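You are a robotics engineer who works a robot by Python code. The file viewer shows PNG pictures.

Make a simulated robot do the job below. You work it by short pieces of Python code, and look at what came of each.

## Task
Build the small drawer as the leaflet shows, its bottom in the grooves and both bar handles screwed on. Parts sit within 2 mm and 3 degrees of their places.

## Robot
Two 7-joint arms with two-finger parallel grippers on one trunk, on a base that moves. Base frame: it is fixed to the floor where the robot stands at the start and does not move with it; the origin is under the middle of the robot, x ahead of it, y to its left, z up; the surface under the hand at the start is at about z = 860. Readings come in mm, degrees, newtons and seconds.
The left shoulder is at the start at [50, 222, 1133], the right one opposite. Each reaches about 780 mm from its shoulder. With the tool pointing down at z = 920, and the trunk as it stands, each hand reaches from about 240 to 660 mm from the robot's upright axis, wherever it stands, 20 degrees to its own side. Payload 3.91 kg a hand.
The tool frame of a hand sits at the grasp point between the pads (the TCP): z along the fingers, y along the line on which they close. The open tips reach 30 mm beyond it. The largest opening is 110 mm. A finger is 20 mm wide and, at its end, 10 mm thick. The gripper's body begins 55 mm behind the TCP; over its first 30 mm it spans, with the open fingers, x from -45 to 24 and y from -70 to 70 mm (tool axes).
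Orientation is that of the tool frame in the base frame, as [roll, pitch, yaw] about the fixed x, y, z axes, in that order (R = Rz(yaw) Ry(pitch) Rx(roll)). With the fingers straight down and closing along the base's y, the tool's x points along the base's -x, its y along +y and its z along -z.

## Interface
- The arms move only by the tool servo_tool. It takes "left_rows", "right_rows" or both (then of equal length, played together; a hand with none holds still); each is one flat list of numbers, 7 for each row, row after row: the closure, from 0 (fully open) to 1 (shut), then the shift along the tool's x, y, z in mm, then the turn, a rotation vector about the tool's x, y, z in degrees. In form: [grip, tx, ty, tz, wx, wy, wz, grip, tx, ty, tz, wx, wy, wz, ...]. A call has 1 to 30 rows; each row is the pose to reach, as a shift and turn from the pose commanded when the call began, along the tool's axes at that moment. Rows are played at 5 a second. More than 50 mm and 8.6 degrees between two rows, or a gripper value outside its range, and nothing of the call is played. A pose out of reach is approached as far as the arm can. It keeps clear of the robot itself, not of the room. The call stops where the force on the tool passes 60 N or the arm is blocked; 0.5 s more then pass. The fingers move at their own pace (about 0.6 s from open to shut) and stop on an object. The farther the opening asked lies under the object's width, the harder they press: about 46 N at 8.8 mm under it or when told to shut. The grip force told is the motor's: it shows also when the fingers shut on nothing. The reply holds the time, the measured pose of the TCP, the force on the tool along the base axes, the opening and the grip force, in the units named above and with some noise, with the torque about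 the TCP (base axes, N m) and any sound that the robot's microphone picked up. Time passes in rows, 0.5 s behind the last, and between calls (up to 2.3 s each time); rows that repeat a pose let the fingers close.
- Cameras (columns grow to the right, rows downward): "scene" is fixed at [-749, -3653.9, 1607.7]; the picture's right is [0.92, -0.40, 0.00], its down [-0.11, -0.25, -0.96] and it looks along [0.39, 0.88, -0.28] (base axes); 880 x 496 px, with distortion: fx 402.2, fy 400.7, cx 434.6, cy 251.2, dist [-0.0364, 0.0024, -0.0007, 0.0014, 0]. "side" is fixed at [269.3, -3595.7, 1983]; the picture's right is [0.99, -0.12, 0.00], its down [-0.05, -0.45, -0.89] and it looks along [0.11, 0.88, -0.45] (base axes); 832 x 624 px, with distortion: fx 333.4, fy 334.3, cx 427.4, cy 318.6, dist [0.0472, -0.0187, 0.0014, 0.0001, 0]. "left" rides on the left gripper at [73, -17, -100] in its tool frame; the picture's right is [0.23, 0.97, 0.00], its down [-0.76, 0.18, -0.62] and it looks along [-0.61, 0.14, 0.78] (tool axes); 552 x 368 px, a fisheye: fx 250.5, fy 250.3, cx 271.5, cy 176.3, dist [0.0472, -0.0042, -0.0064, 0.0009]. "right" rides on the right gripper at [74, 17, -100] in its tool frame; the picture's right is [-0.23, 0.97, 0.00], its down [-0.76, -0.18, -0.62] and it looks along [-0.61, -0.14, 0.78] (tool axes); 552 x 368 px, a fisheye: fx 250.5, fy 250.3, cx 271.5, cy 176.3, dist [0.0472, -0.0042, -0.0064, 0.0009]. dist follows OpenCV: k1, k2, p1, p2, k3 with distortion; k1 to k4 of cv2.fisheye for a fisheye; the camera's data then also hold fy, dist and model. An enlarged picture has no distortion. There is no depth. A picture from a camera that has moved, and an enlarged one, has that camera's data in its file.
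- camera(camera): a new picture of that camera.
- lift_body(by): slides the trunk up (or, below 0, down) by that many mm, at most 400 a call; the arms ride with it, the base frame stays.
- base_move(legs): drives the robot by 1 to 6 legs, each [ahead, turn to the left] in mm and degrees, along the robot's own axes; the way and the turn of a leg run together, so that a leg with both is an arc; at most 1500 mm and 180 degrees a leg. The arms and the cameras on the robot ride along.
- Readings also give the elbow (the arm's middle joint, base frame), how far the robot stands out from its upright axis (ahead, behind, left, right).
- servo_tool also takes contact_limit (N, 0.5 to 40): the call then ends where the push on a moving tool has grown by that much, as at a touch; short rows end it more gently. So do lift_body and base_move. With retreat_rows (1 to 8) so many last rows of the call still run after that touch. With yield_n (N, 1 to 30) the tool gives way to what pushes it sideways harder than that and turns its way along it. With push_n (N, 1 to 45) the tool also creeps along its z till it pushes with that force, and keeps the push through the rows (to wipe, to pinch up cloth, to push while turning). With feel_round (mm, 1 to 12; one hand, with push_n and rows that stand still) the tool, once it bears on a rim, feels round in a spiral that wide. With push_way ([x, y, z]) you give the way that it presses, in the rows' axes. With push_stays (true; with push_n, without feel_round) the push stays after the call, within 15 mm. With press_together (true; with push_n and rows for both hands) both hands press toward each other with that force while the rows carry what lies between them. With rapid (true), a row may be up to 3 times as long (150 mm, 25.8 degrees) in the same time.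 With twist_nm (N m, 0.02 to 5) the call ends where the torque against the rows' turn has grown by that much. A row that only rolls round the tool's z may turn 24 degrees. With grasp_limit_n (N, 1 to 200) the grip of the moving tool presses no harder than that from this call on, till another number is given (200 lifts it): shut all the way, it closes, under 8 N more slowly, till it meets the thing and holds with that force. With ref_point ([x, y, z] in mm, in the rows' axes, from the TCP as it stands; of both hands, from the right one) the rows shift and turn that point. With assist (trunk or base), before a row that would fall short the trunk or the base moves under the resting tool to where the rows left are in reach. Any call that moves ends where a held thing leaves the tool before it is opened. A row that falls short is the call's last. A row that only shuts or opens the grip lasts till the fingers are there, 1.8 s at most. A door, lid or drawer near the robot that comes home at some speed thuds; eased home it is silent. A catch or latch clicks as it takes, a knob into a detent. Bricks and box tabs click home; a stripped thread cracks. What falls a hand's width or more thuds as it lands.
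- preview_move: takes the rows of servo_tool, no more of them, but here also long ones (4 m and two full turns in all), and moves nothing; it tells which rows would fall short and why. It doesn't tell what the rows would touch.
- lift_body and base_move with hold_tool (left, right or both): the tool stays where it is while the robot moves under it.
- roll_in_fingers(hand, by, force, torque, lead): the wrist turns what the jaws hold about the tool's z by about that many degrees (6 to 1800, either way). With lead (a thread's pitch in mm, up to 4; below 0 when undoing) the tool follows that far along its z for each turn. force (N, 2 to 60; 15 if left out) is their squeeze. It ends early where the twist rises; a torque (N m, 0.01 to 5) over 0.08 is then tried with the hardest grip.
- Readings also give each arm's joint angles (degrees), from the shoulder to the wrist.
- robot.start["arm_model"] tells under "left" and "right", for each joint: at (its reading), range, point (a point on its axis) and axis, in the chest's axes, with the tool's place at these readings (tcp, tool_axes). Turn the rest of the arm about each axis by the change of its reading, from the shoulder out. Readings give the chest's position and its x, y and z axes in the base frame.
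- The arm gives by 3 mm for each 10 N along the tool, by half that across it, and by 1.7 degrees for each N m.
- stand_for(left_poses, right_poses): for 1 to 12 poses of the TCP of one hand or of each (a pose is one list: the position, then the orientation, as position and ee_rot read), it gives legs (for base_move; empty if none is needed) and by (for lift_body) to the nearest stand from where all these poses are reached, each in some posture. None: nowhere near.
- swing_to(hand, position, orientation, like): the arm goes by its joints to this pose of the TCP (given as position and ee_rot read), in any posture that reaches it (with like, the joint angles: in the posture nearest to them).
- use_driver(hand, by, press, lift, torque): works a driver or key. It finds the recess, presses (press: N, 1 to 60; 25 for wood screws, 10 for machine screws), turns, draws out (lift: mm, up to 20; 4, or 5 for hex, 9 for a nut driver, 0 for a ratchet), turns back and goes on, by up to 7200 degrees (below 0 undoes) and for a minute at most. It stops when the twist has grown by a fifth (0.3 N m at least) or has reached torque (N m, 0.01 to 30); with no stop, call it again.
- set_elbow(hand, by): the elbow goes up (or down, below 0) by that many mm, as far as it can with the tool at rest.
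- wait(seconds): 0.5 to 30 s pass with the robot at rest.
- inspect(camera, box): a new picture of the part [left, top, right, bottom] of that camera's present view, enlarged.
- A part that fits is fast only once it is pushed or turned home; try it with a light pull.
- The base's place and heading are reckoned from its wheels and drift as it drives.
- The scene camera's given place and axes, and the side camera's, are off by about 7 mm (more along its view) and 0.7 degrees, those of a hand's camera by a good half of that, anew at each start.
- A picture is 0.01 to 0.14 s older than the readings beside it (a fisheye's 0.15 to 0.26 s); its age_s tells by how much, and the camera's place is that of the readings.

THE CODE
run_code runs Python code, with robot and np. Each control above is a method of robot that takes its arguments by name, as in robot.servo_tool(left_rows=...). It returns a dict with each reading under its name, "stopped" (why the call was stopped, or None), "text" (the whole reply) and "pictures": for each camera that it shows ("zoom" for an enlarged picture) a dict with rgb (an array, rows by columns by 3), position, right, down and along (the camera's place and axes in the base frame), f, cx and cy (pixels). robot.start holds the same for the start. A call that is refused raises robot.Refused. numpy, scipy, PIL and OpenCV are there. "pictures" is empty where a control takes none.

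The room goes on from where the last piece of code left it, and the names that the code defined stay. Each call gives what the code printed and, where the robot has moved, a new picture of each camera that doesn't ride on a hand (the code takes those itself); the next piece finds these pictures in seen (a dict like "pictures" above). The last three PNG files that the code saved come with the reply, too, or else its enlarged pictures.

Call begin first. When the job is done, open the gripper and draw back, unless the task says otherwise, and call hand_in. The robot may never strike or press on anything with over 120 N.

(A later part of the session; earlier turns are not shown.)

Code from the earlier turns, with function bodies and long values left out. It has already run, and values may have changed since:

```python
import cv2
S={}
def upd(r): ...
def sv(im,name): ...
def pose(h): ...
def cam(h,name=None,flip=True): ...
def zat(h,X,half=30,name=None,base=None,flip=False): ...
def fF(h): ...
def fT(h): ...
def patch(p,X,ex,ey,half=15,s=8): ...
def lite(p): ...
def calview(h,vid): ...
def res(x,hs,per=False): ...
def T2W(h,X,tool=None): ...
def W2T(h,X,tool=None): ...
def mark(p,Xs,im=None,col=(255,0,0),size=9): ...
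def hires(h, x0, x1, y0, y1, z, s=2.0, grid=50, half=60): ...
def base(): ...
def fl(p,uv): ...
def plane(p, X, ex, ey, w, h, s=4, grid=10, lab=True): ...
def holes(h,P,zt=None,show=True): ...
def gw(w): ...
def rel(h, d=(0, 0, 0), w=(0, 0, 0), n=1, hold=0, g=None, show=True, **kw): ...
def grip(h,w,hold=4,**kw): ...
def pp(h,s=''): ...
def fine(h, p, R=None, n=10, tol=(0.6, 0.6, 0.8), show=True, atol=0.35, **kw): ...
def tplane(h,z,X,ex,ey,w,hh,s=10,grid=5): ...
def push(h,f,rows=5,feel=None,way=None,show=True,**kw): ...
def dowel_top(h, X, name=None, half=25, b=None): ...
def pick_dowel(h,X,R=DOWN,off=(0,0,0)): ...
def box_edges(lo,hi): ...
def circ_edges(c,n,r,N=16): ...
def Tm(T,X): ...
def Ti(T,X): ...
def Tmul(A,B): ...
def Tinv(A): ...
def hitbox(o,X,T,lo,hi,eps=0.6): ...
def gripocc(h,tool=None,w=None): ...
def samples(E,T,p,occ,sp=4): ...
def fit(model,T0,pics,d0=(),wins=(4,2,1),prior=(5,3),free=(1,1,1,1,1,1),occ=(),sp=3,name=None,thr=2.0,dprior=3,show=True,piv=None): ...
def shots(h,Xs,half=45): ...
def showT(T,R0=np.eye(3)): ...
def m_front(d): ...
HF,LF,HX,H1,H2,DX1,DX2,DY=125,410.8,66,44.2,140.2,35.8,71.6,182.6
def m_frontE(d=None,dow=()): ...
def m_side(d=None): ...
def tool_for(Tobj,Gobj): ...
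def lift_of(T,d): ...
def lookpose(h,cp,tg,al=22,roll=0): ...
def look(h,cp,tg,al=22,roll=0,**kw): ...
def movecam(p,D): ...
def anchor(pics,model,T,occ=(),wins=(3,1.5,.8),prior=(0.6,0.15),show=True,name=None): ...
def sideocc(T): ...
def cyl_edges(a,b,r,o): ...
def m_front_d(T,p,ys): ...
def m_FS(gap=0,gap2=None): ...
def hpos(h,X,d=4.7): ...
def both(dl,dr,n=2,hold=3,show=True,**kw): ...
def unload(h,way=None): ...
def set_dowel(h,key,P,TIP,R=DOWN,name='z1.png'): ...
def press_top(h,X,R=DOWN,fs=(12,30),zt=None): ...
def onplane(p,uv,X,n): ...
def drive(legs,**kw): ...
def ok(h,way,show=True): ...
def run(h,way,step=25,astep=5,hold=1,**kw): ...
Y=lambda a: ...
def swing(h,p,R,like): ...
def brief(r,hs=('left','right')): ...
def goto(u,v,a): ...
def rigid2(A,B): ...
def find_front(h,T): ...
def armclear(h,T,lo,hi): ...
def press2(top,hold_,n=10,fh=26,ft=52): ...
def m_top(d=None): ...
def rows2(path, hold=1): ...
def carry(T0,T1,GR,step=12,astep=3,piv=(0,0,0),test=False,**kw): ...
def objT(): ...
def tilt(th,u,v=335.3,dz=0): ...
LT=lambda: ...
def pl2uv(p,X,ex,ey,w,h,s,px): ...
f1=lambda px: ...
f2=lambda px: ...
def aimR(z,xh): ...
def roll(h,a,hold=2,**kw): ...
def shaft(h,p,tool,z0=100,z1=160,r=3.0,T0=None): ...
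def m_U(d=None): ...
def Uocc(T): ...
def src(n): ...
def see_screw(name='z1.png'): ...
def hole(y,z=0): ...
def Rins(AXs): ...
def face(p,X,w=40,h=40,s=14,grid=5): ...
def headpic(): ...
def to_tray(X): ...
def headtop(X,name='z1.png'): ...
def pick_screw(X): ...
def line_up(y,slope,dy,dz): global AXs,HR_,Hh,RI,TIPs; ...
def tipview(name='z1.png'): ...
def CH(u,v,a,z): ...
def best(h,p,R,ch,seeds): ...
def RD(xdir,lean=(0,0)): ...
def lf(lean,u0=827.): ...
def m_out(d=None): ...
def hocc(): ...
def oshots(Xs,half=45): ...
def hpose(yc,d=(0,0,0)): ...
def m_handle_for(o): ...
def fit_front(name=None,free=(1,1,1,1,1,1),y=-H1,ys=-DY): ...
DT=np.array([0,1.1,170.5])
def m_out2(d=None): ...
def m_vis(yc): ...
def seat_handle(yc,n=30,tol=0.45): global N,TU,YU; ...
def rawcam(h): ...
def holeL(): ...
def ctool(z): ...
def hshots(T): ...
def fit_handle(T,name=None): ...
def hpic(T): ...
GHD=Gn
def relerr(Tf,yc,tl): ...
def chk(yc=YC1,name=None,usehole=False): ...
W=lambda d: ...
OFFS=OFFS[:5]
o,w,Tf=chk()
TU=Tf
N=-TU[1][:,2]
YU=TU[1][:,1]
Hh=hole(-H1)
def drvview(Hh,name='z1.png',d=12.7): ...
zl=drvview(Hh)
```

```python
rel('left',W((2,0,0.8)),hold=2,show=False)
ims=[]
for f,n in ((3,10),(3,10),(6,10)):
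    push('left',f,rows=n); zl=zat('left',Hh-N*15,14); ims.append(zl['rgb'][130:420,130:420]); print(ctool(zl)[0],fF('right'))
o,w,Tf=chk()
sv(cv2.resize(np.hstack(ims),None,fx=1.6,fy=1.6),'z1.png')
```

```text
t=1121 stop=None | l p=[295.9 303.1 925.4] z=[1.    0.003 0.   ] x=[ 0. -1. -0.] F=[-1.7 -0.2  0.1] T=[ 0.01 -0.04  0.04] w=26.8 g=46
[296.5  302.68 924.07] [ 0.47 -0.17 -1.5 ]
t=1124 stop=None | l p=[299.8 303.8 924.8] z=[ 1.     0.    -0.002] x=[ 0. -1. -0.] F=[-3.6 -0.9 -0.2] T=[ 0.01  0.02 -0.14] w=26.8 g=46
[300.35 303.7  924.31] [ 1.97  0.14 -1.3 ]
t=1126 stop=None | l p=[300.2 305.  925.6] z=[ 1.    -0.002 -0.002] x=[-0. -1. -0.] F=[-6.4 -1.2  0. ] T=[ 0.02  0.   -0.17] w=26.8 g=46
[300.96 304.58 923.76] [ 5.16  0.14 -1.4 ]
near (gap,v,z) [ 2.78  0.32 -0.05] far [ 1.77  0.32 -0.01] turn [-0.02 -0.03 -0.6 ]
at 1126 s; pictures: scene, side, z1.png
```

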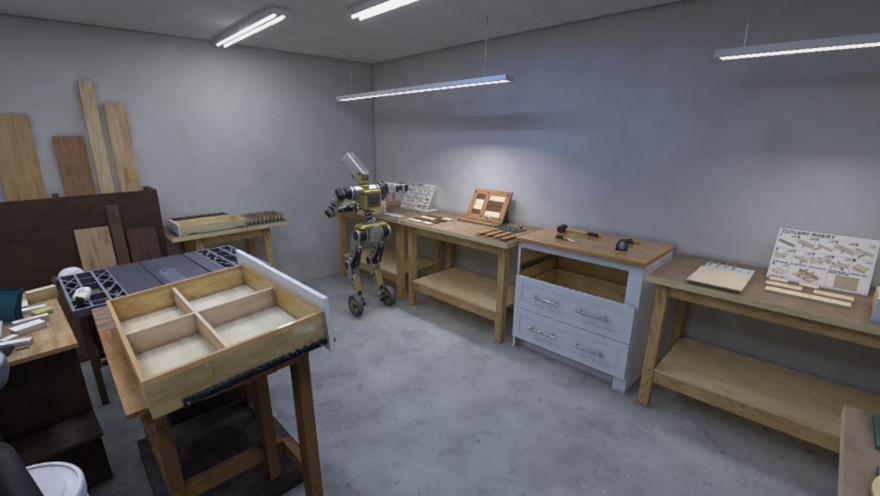

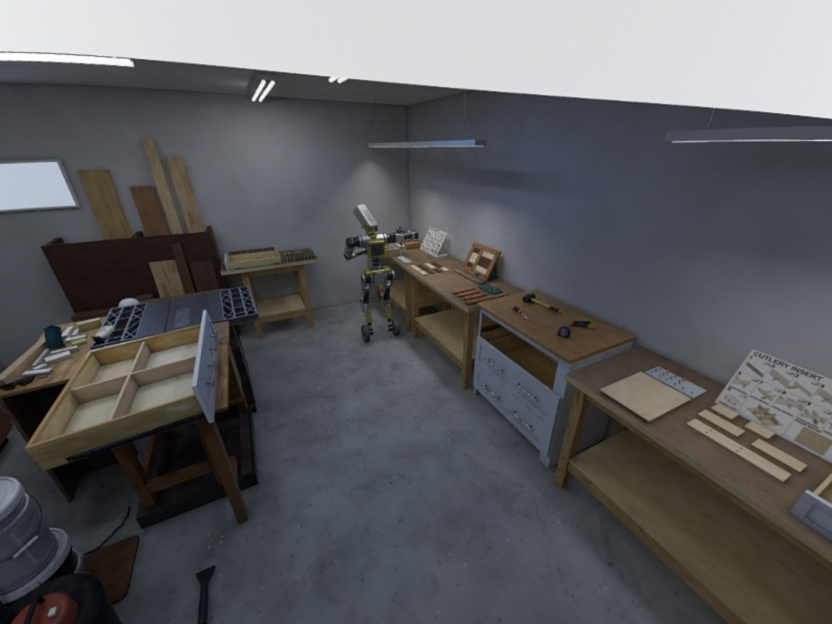

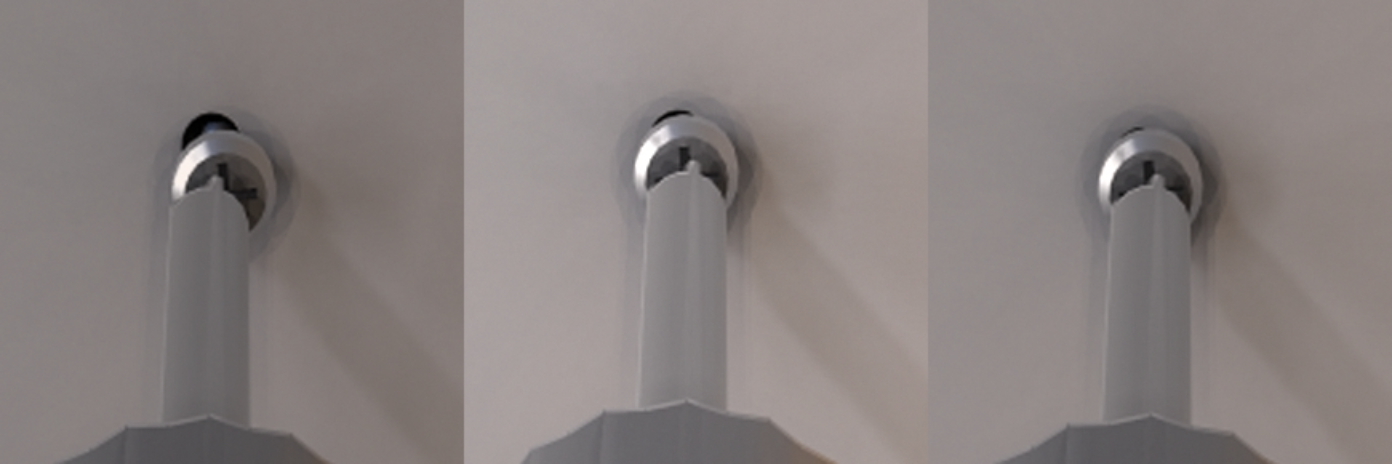

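```python
def strokes(a0,a1,n,f=7,tw=0.3,step=20,end=0,pause=1,**kw):
    seq=[]; cur=0
    def to(a):
        nonlocal cur
        k=int(np.ceil(abs(a-cur)/step)); 
        for i in range(1,k+1): seq.append(cur+(a-cur)*i/k)
        if k: seq.extend([a]*pause)
        cur=a
    for i in range(n): to(a0); to(a1)
    if end is not None: to(end)
    assert len(seq)<=30,len(seq)
    rows=[]
    for a in seq: rows+=[1.0,0,0,0,0,0,float(a)]
    if tw: kw['twist_nm']=tw
    if f: kw['push_n']=f
    return upd(robot.servo_tool(left_rows=rows,**kw))
def lv(X=None):
    zl=zat('left',Hh-N*8 if X is None else X,14); return cv2.resize(zl['rgb'][130:420,130:420],None,fx=1.6,fy=1.6),ctool(zl)[0]
r=strokes(0,70,1,end=None); brief(r); i1,p=lv(); print(p)
r=strokes(0,-70,1,end=None,tw=None); brief(r); i2,p=lv(); print(p)
o,w,Tf=chk(); sv(np.hstack([i1,i2]),'z1.png')
```

```text
t=1127 stop=None | l p=[301.6 304.1 926.9] z=[ 1.    -0.003  0.001] x=[ 0.   -0.35 -0.94] F=[-4.3 -1.5  1.6] T=[ 0.03 -0.21 -0.15] w=26.8 g=46 | r p=[527.6 254.  951.5] z=[ 0.003  0.005 -1.   ] x=[-0.    1.    0.01] F=[ 5.3 -1.3 -1.4] T=[-0.01 -0.07 -0.21] w=10.8 g=46
[303.41 305.29 925.11]
t=1128 stop=None | l p=[302.9 303.9 926.1] z=[1.    0.002 0.003] x=[ 0. -1.  0.] F=[-6.5 -0.4 -0.4] T=[-0.01  0.03 -0.18] w=26.8 g=46 | r p=[528.1 254.1 951.5] z=[ 0.009  0.005 -1.   ] x=[0.   1.   0.01] F=[ 5.1 -1.  -0.6] T=[ 0.01 -0.13 -0.3 ] w=10.8 g=46
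[303.95 303.2  922.32]
near (gap,v,z) [3.3  0.64 0.13] far [2.16 0.65 0.12] turn [ 0.01 -0.07 -0.68]
at 1128 s; pictures: scene, side, z1.png
```

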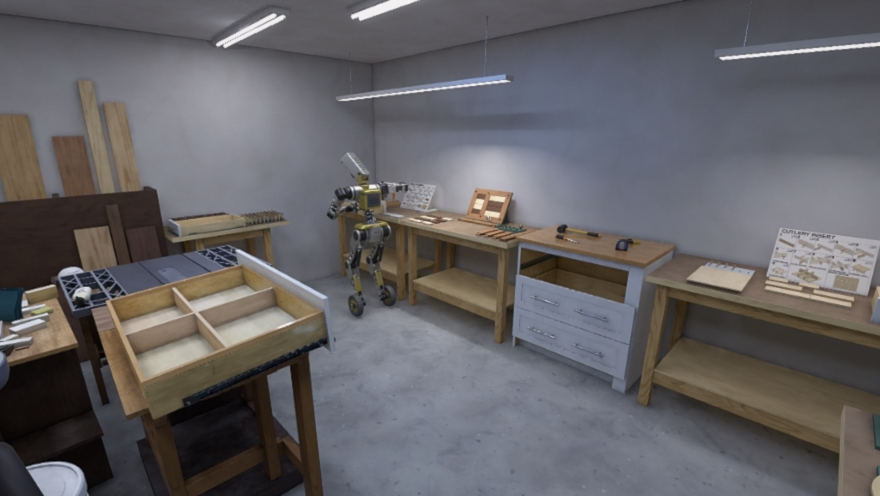

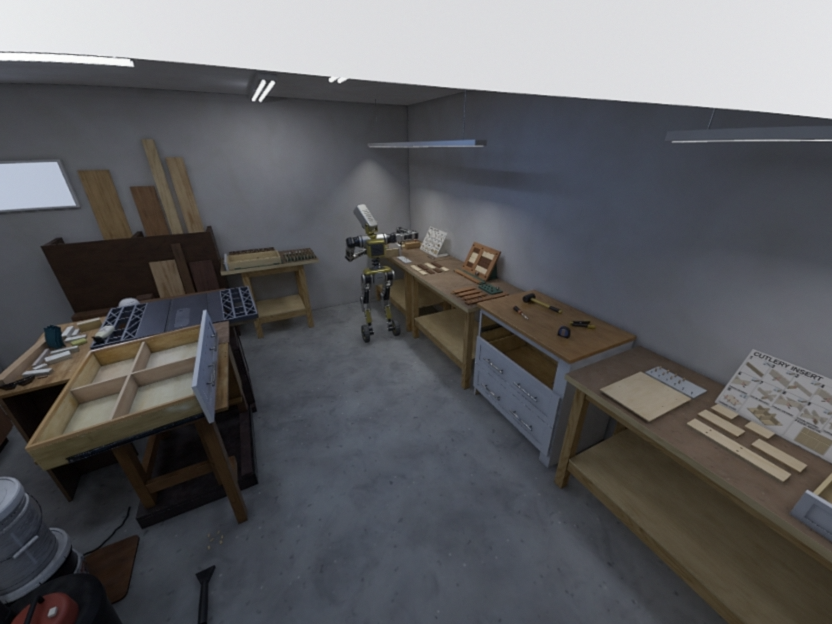

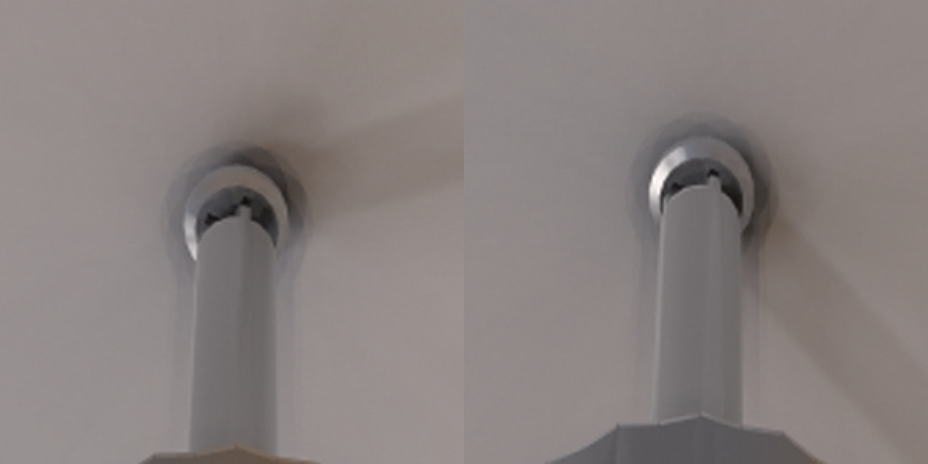

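```python
def prog():
    a=cam('left'); b=cam('right'); d=(ctool(b)[0]-ctool(a)[0])@N; d2=(pose('right')[0]-pose('left')[0])@N
    print('dist %.1f %.1f'%(d,d2),'FL',fF('left'),'TL',fT('left'),'FR',fF('right'),'TR',fT('right'),'j7',S['left_joint angles'][6]); return (d+d2)/2
prog(); ims=[]
for i in range(3):
    r=strokes(-60,100,1,step=22); 
    if r['stopped']: brief(r); break
    prog(); ims.append(lv()[0])
o,w,Tf=chk(); sv(np.hstack(ims),'z1.png')
```

```text
dist 223.3 224.9 FL [-6.53 -0.39 -0.4 ] TL [-0.01  0.03 -0.18] FR [ 5.07 -0.99 -0.6 ] TR [ 0.01 -0.13 -0.3 ] j7 4.4
dist 222.9 222.2 FL [-6.95  0.19 -0.7 ] TL [ 0.03  0.02 -0.12] FR [ 6.29  0.9  -1.1 ] TR [ 0.01 -0.16 -0.29] j7 10.5
dist 223.0 222.0 FL [-7.39  0.45  0.3 ] TL [-0.01  0.   -0.04] FR [ 6.66  0.45 -1.6 ] TR [-0.02 -0.21 -0.32] j7 12.2
dist 222.9 222.1 FL [-6.59  0.91 -0.7 ] TL [ 0.01  0.08 -0.04] FR [ 6.74  0.1  -1.2 ] TR [-0.01 -0.19 -0.31] j7 12.8
near (gap,v,z) [ 4.18  0.36 -0.5 ] far [ 2.62  0.37 -0.41] turn [-0.05 -0.22 -0.93]
at 1141 s; pictures: scene, side, z1.png
```

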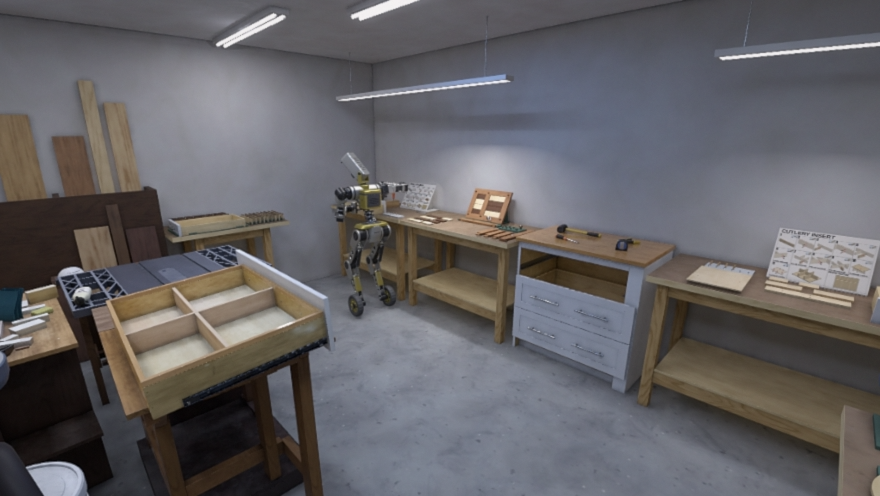

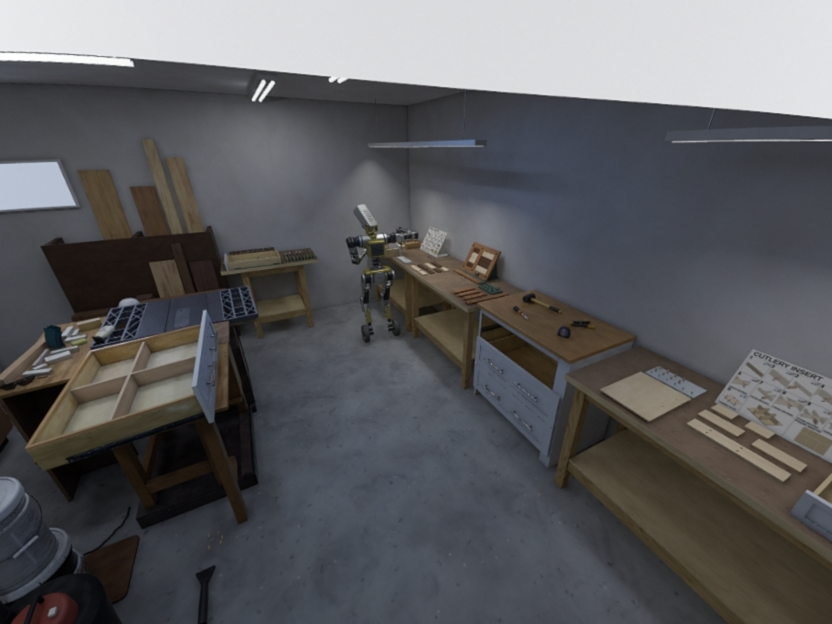

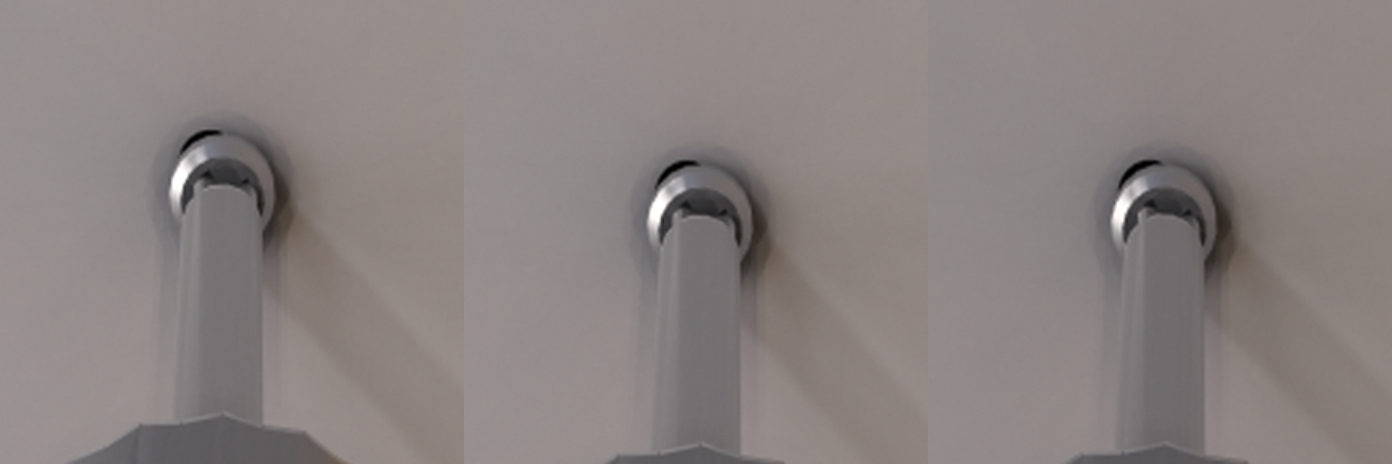

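```python
def gapview(y=-H1,Tf=None):
    Tf=Tf or TU; X=Tm(Tf,(HX,y,-20)); z=zat('right',X,22); return np.hstack([z['rgb'][::-1,::-1],cv2.resize(plane(z,X,YU,N,24,24,23,2),(552,552))])
sv(gapview(Tf=Tf),'z1.png')
```

```text
at 1141 s; pictures: z1.png
```

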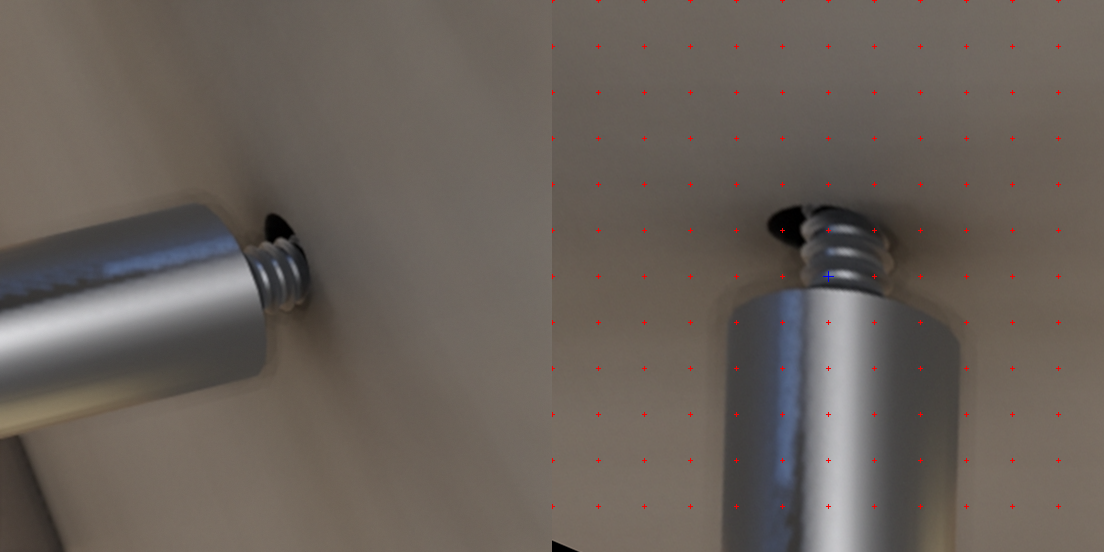

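```python
def collar():
    b=cam('right'); tl=ctool(b); X=Tm(Tmul(tl,GHD),(0,48,118)); z=zat('right',X,30,base=b); T=Tmul(tl,GHD)
    return plane(z,X,-T[1][:,1],T[1][:,2],24,46,12,2)
ims=[collar()]
r=strokes(0,140,1,step=22,end=None); brief(r); ims.append(collar()); l1=lv()[0]
r=strokes(0,-140,1,step=22,end=None,tw=None); prog(); ims.append(collar()); l2=lv()[0]
for i in range(2):
    r=strokes(-60,100,1,step=22); prog(); ims.append(collar())
sv(np.hstack(ims),'z1.png'); sv(np.hstack([l1,l2,lv()[0]]),'z2.png')
```

```text
t=1143 stop=None | l p=[306.7 302.  926.4] z=[ 1.    -0.008  0.003] x=[ 0.01  0.76 -0.65] F=[-8.3 -3.3 -1. ] T=[ 0.01 -0.06 -0.5 ] w=26.8 g=46 | r p=[528.3 254.2 950.8] z=[ 0.01   0.003 -1.   ] x=[0.01 1.   0.  ] F=[ 7.2 -0.2 -2. ] T=[-0.03 -0.22 -0.36] w=10.8 g=46
dist 223.9 222.6 FL [-5.99 -0.37 -0.9 ] TL [ 0.04  0.1  -0.04] FR [ 7.22 -0.92 -0.9 ] TR [ 0.01 -0.24 -0.31] j7 12.3
dist 223.2 223.0 FL [-6.86  0.16 -0.9 ] TL [-0.    0.05 -0.11] FR [ 6.25  0.49 -1.5 ] TR [-0.02 -0.14 -0.28] j7 12.3
dist 222.7 223.3 FL [-7.59  0.21 -0.9 ] TL [-0.    0.05 -0.08] FR [ 7.36 -0.55 -1.8 ] TR [-0.02 -0.16 -0.25] j7 12.2
at 1153 s; pictures: scene, side, z1.png, z2.png
```

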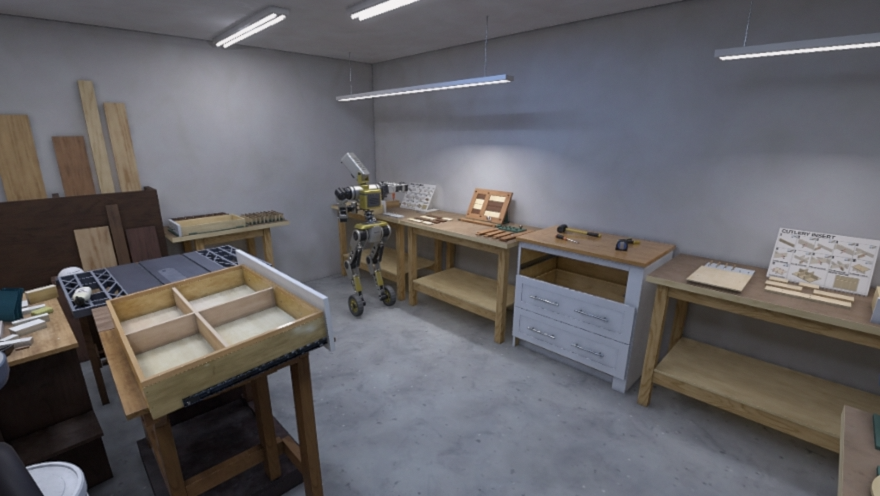

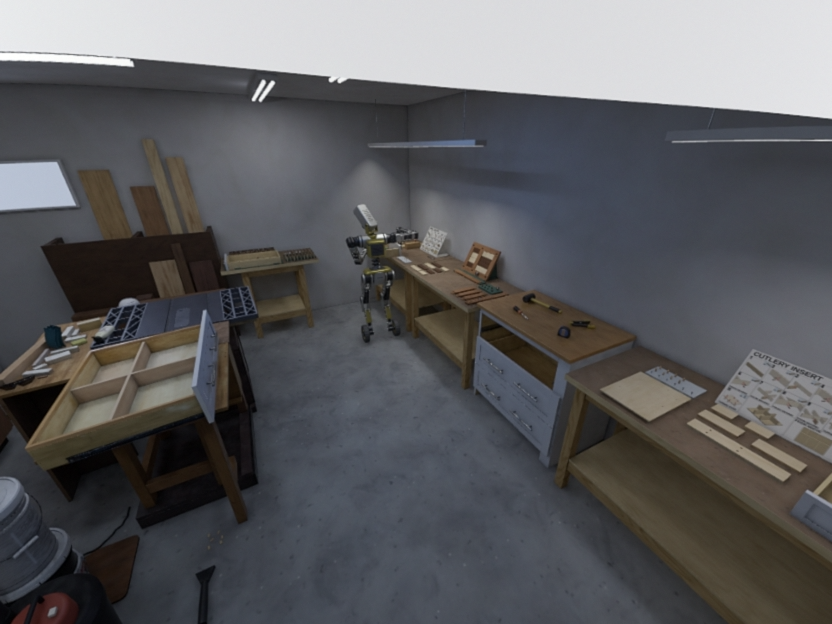

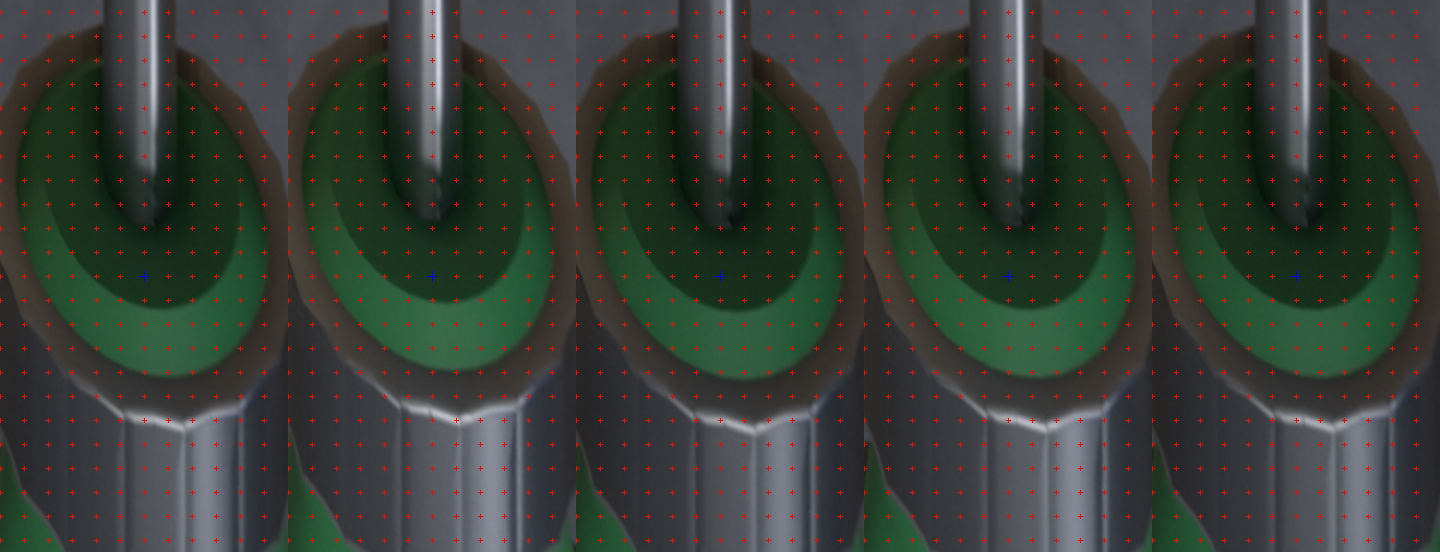

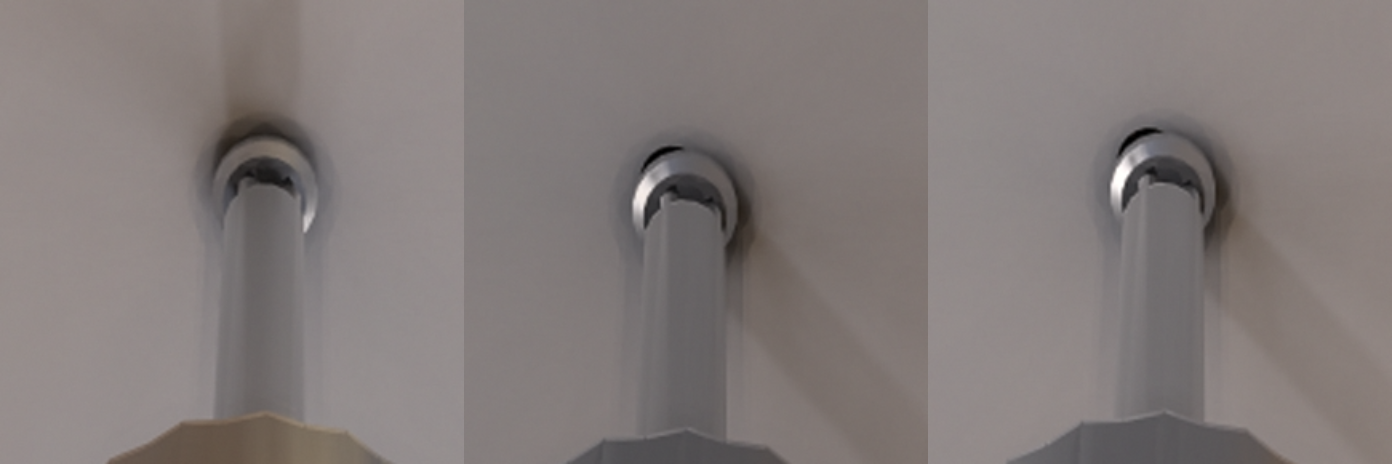

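```python
r=strokes(0,130,1,step=22,end=None); prog()
unload('left'); rel('left',-N*6,n=3,hold=2)
o,w,Tf=chk(); g1=gapview(Tf=Tf)[:,552:]; l1=lv()[0]
rel('right',N*3,n=2,hold=3)
o,w,Tf=chk(); g2=gapview(Tf=Tf)[:,552:]; l2=lv()[0]
sv(np.hstack([g1,g2]),'z1.png'); sv(np.hstack([l1,l2]),'z2.png')
```

```text
dist 223.0 223.4 FL [-6.   -1.86  0.  ] TL [-0.04 -0.07 -0.36] FR [ 6.47 -0.65 -1.7 ] TR [-0.03 -0.2  -0.34] j7 -117.8
t=1158 stop=None | l p=[295.7 304.4 925. ] z=[ 1.     0.001 -0.003] x=[-0.    0.64 -0.77] F=[ 0.1  0.4 -0.3] T=[-0.01  0.04 -0.03] w=26.8 g=46
near (gap,v,z) [0.51 0.19 0.17] far [0.69 0.19 0.16] turn [0.   0.23 0.11]
t=1159 stop=None | r p=[529.2 255.  951.5] z=[-0.002  0.003 -1.   ] x=[-0.01  1.    0.  ] F=[ 0.1 -1.1 -1.9] T=[ 0.01 -0.03 -0.05] w=10.8 g=46
near (gap,v,z) [ 4.01  0.24 -0.19] far [ 3.96  0.24 -0.05] turn [-0.08  0.27 -0.03]
at 1159 s; pictures: scene, side, z1.png, z2.png
```

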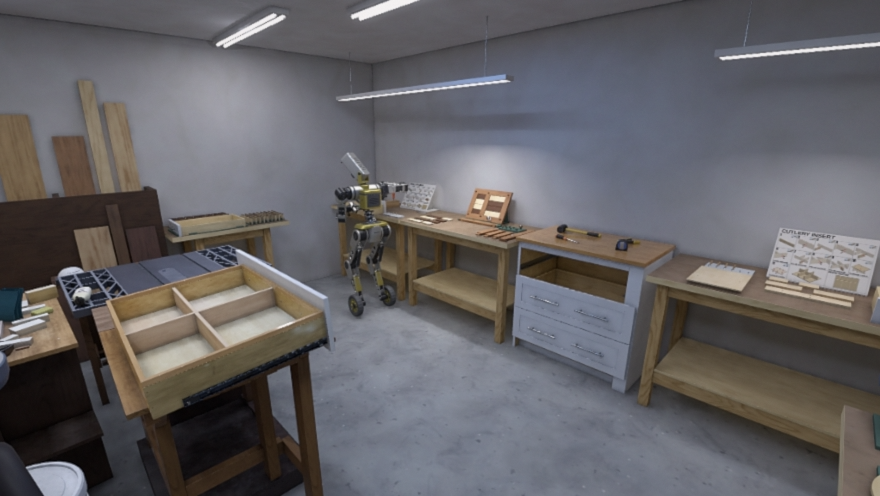

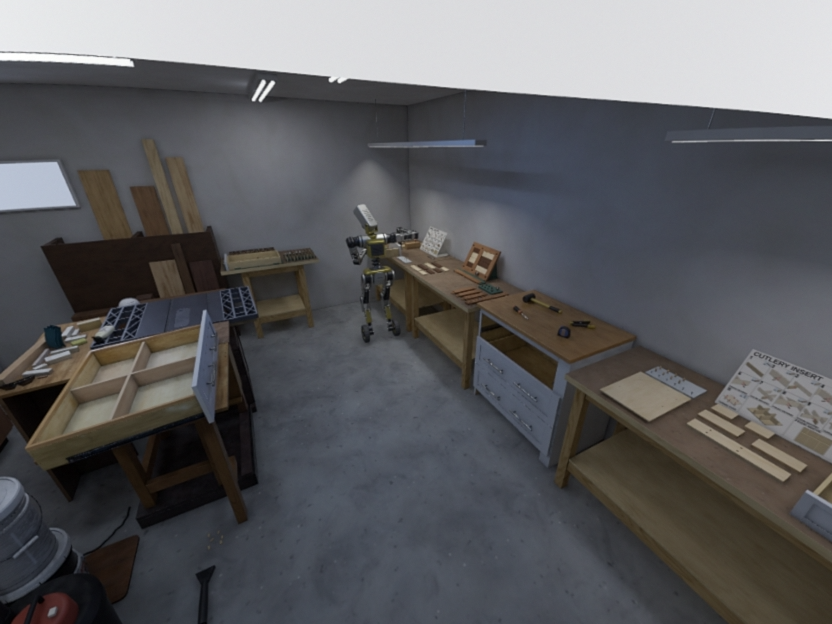

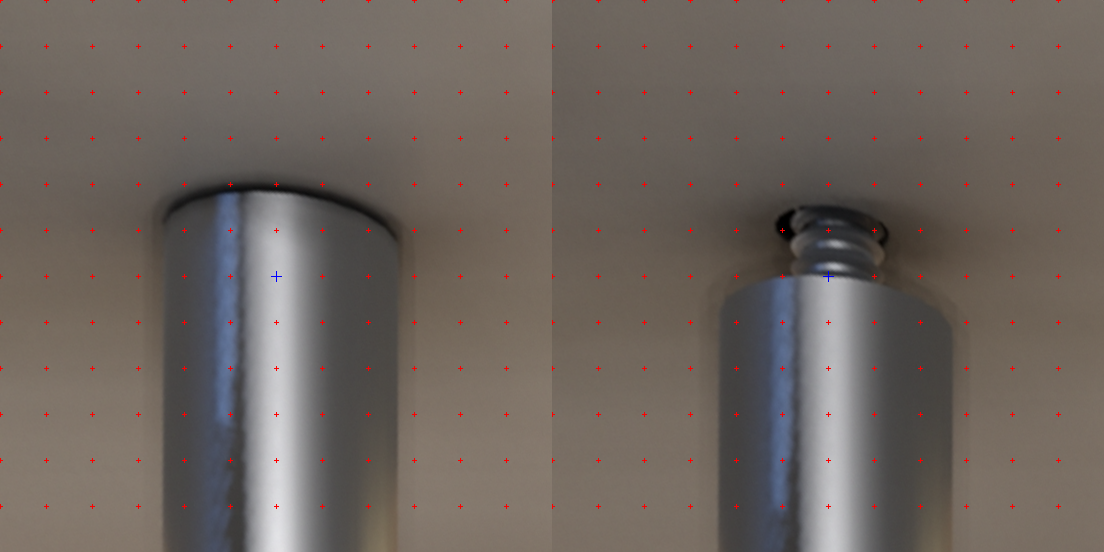

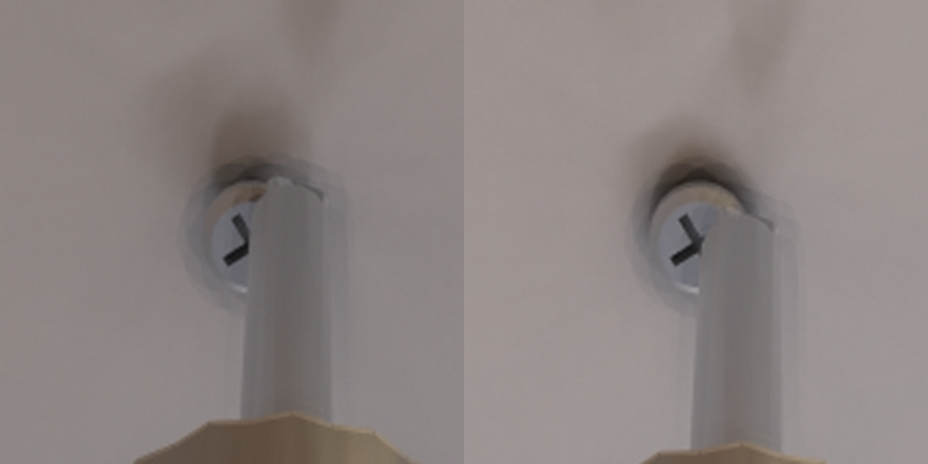

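```python
rel('right',-N*3,n=2,hold=2,show=False); o,w,Tf=chk(); TU=Tf; N=-TU[1][:,2]; YU=TU[1][:,1]; Hh=hole(-H1)
rel('left',-N*4,n=2,hold=2,show=False)
ims=[]
def lview(d=8.5,s=16):
    zl=zat('left',Hh-N*10,14); tl=ctool(zl)
    return plane(zl,Hh-N*d,-YU,(0,0,-1),24,24,s,2)
for i in range(4):
    ims.append(lview()); print(pose('left')[0],pose('left')[1][:,0],pose('left')[1][:,2],S['left_joint angles'])
    if i<3: roll('left',-(130 if i==0 else 70))
roll('left',140)
sv(np.hstack(ims),'z1.png')
```

```text
near (gap,v,z) [ 1.21  0.05 -0.11] far [ 1.18  0.05 -0.08] turn [-0.02  0.26 -0.02]
[292.53 304.62 924.9 ] [-0.    0.64 -0.77] [ 1. -0. -0.] [28.1, -12.2, -29.0, 70.8, 86.6, -57.8, -116.4]
[293.6  303.48 926.6 ] [ 0. -1.  0.] [ 1.    0.   -0.01] [28.3, -12.0, -29.6, 71.1, 86.7, -57.3, 13.8]
[293.81 302.88 926.4 ] [ 0.   -0.34  0.94] [ 1.  0. -0.] [28.1, -12.1, -29.4, 71.1, 86.5, -57.4, 83.8]
[292.95 303.72 925.4 ] [-0.    0.77  0.64] [ 1.  0. -0.] [27.4, -13.5, -27.3, 70.7, 85.0, -58.9, 153.0]
at 1167 s; pictures: scene, side, z1.png
```

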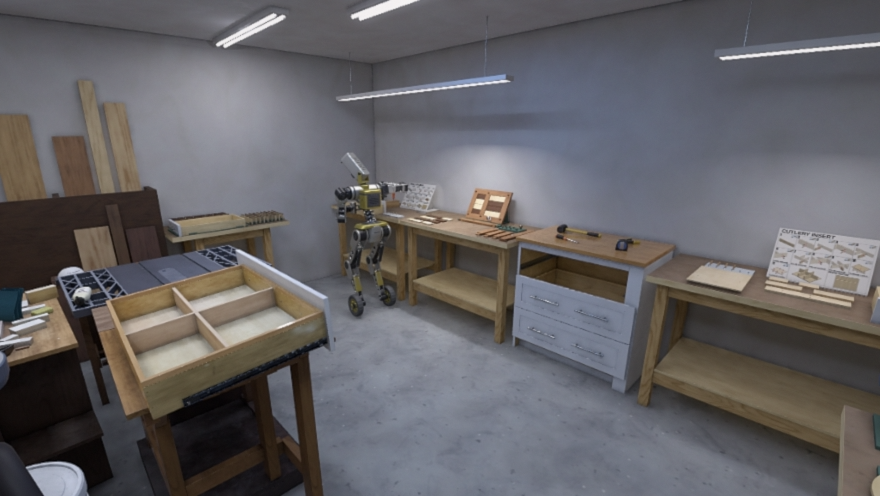

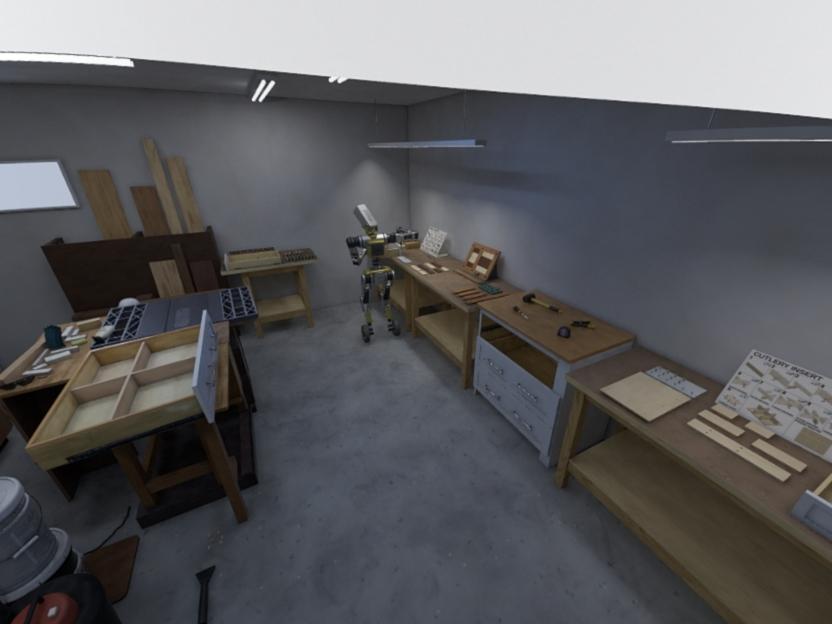

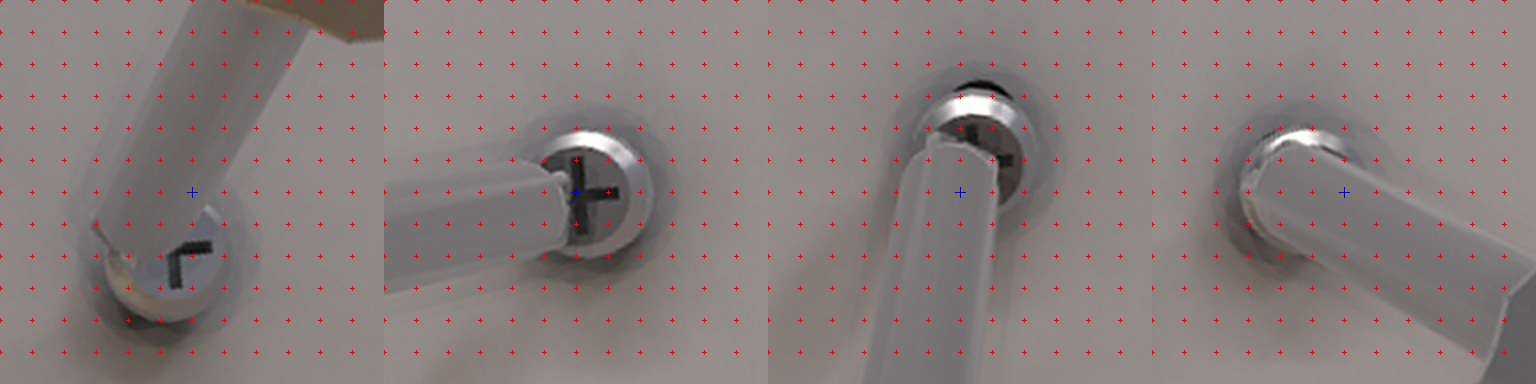

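```python
rel('left',W((0,-1.5,0)),hold=2)
c0=collar()
r=upd(robot.use_driver(hand='left',by=720,press=8,lift=4,torque=0.3)); brief(r); print(r['text'][:600])
prog(); o,w,Tf=chk(); sv(np.hstack([gapview(Tf=Tf)[:,552:],collar(),cv2.resize(lv()[0],(552,552))]),'z1.png')
```

```text
t=1168 stop=None | l p=[291.8 301.2 926.6] z=[ 1.     0.007 -0.002] x=[ 0.01 -1.    0.  ] F=[-0.2 -0.   0. ] T=[0.01 0.07 0.03] w=26.8 g=46
t=1190 stop=the wrist has no room to roll | l p=[300.1 301.5 926.1] z=[ 1.    -0.01   0.002] x=[ 0.01  0.88 -0.48] F=[-0.1 -0.5 -0.8] T=[-0.02  0.06 -0.01] w=26.8 g=46 | r p=[526.3 254.5 951.6] z=[-0.004  0.003 -1.   ] x=[-0.01  1.    0.  ] F=[ 0.6  0.1 -0.7] T=[-0.03 -0.02  0.  ] w=10.8 g=46
   turned: 131.0 / stopped: the wrist has no room to roll
t: 1190.2
left_position: [178.9, 386.0, 926.1]
left_ee_rot: [89.9, 28.8, 109.4]
left_force: [0.1, -0.5, -0.8]
left_torque: [-0.04, 0.05, -0.01]
left_gripper_width: 26.8
left_grasp_force: 46.2
left_joint angles: [29.0, -12.4, -30.8, 69.5, 88.2, -56.4, -138.8]
left_elbow: [-68.4, 44.5, 893.3]
right_position: [407.5, 419.1, 951.6]
right_ee_rot: [-179.8, -0.2, 110.5]
right_force: [0.5, 0.3, -0.7]
right_torque: [-0.02, -0.03, 0.0]
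right_gripper_width: 10.8
right_grasp_force: 46.2
right_joint angles: [79.6, 78.4, -77.1, 99.7, -91.6, 92.7, 19.4]
right_elbow: [579.1, 183.8, 1127.9]
trunk travel left (
dist 224.7 225.8 FL [-0.08 -0.5  -0.8 ] TL [-0.02  0.06 -0.01] FR [ 0.57  0.11 -0.7 ] TR [-0.03 -0.02  0.  ] j7 -138.8
near (gap,v,z) [0.65 0.25 0.18] far [0.73 0.25 0.16] turn [0.01 0.31 0.05]
at 1190 s; pictures: scene, side, z1.png
```

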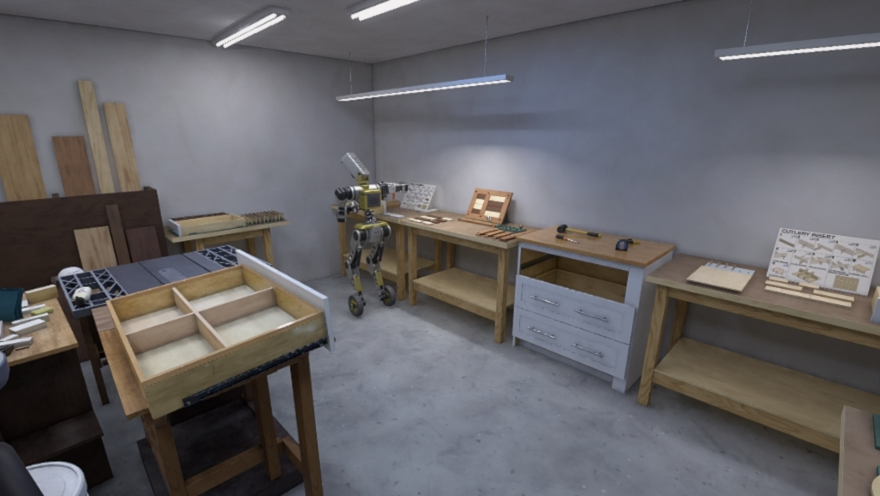

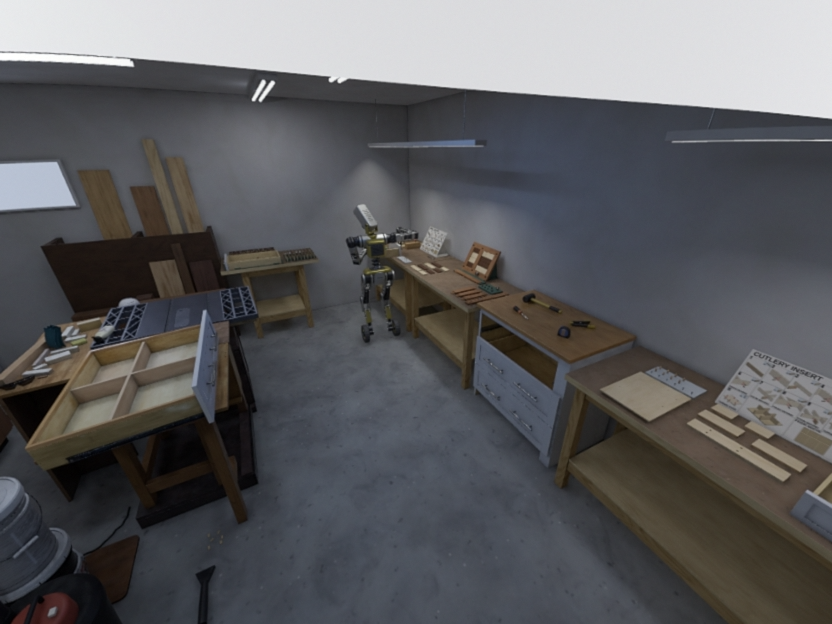

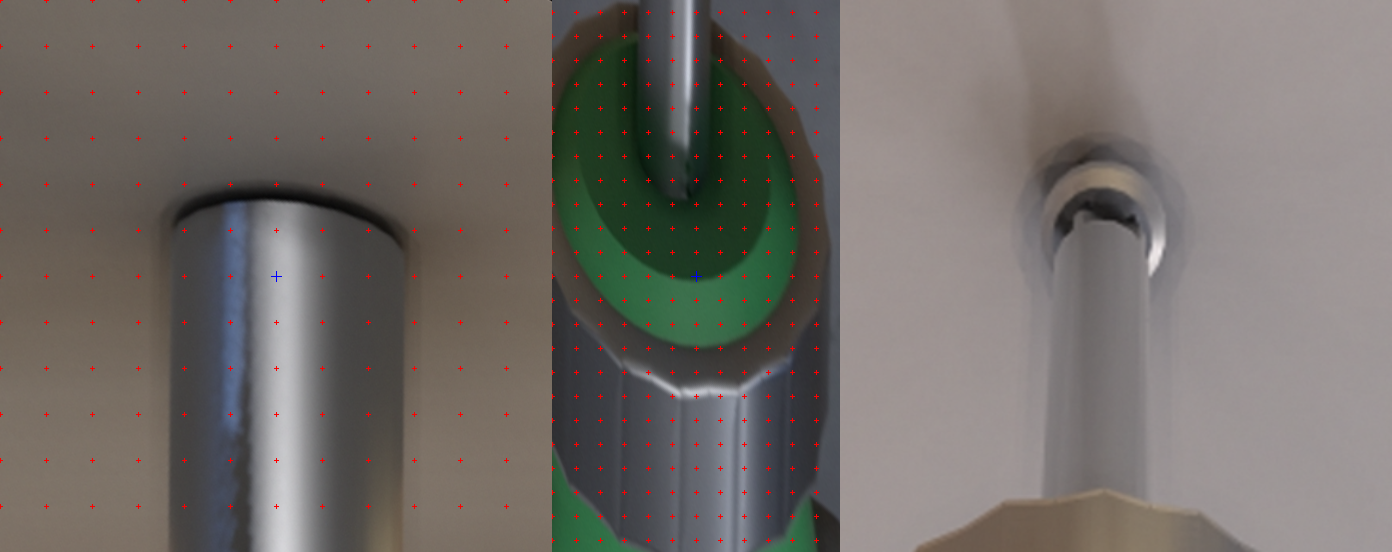

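```python
def lv2():
    b=cam('left'); tl=ctool(b); z=zat('left',Tm(tl,(0,0,168)),12,base=b)
    return plane(z,Tm(tl,(1,0,168.5)),tl[1][:,1],-tl[1][:,0],14,14,22,0)
push('left',7,rows=8,show=False); ims=[lv2()]
r=strokes(0,-40,1,f=7,tw=None,step=3,end=None); ims.append(lv2()); prog()
push('left',13,rows=8,show=False)
r=strokes(0,-40,1,f=13,tw=None,step=10,end=None); ims.append(lv2()); prog()
r=strokes(0,-40,1,f=2,tw=None,step=20,end=None); ims.append(lv2()); prog()
sv(np.hstack(ims),'z1.png')
```

```text
dist 220.3 222.5 FL [-5.75  0.28 -0.3 ] TL [0.01 0.03 0.09] FR [ 6.53  0.39 -1.5 ] TR [ 0.02 -0.13 -0.28] j7 -98.2
dist 219.8 221.3 FL [-13.8   -0.19   0.5 ] TL [-0.01 -0.11  0.04] FR [10.18  0.77 -0.7 ] TR [ 0.06 -0.19 -0.4 ] j7 -59.0
dist 220.7 222.3 FL [-6.1   1.37 -0.9 ] TL [0.   0.03 0.29] FR [ 6.08 -0.83  0.5 ] TR [ 0.02 -0.11 -0.15] j7 -18.9
at 1200 s; pictures: scene, side, z1.png
```

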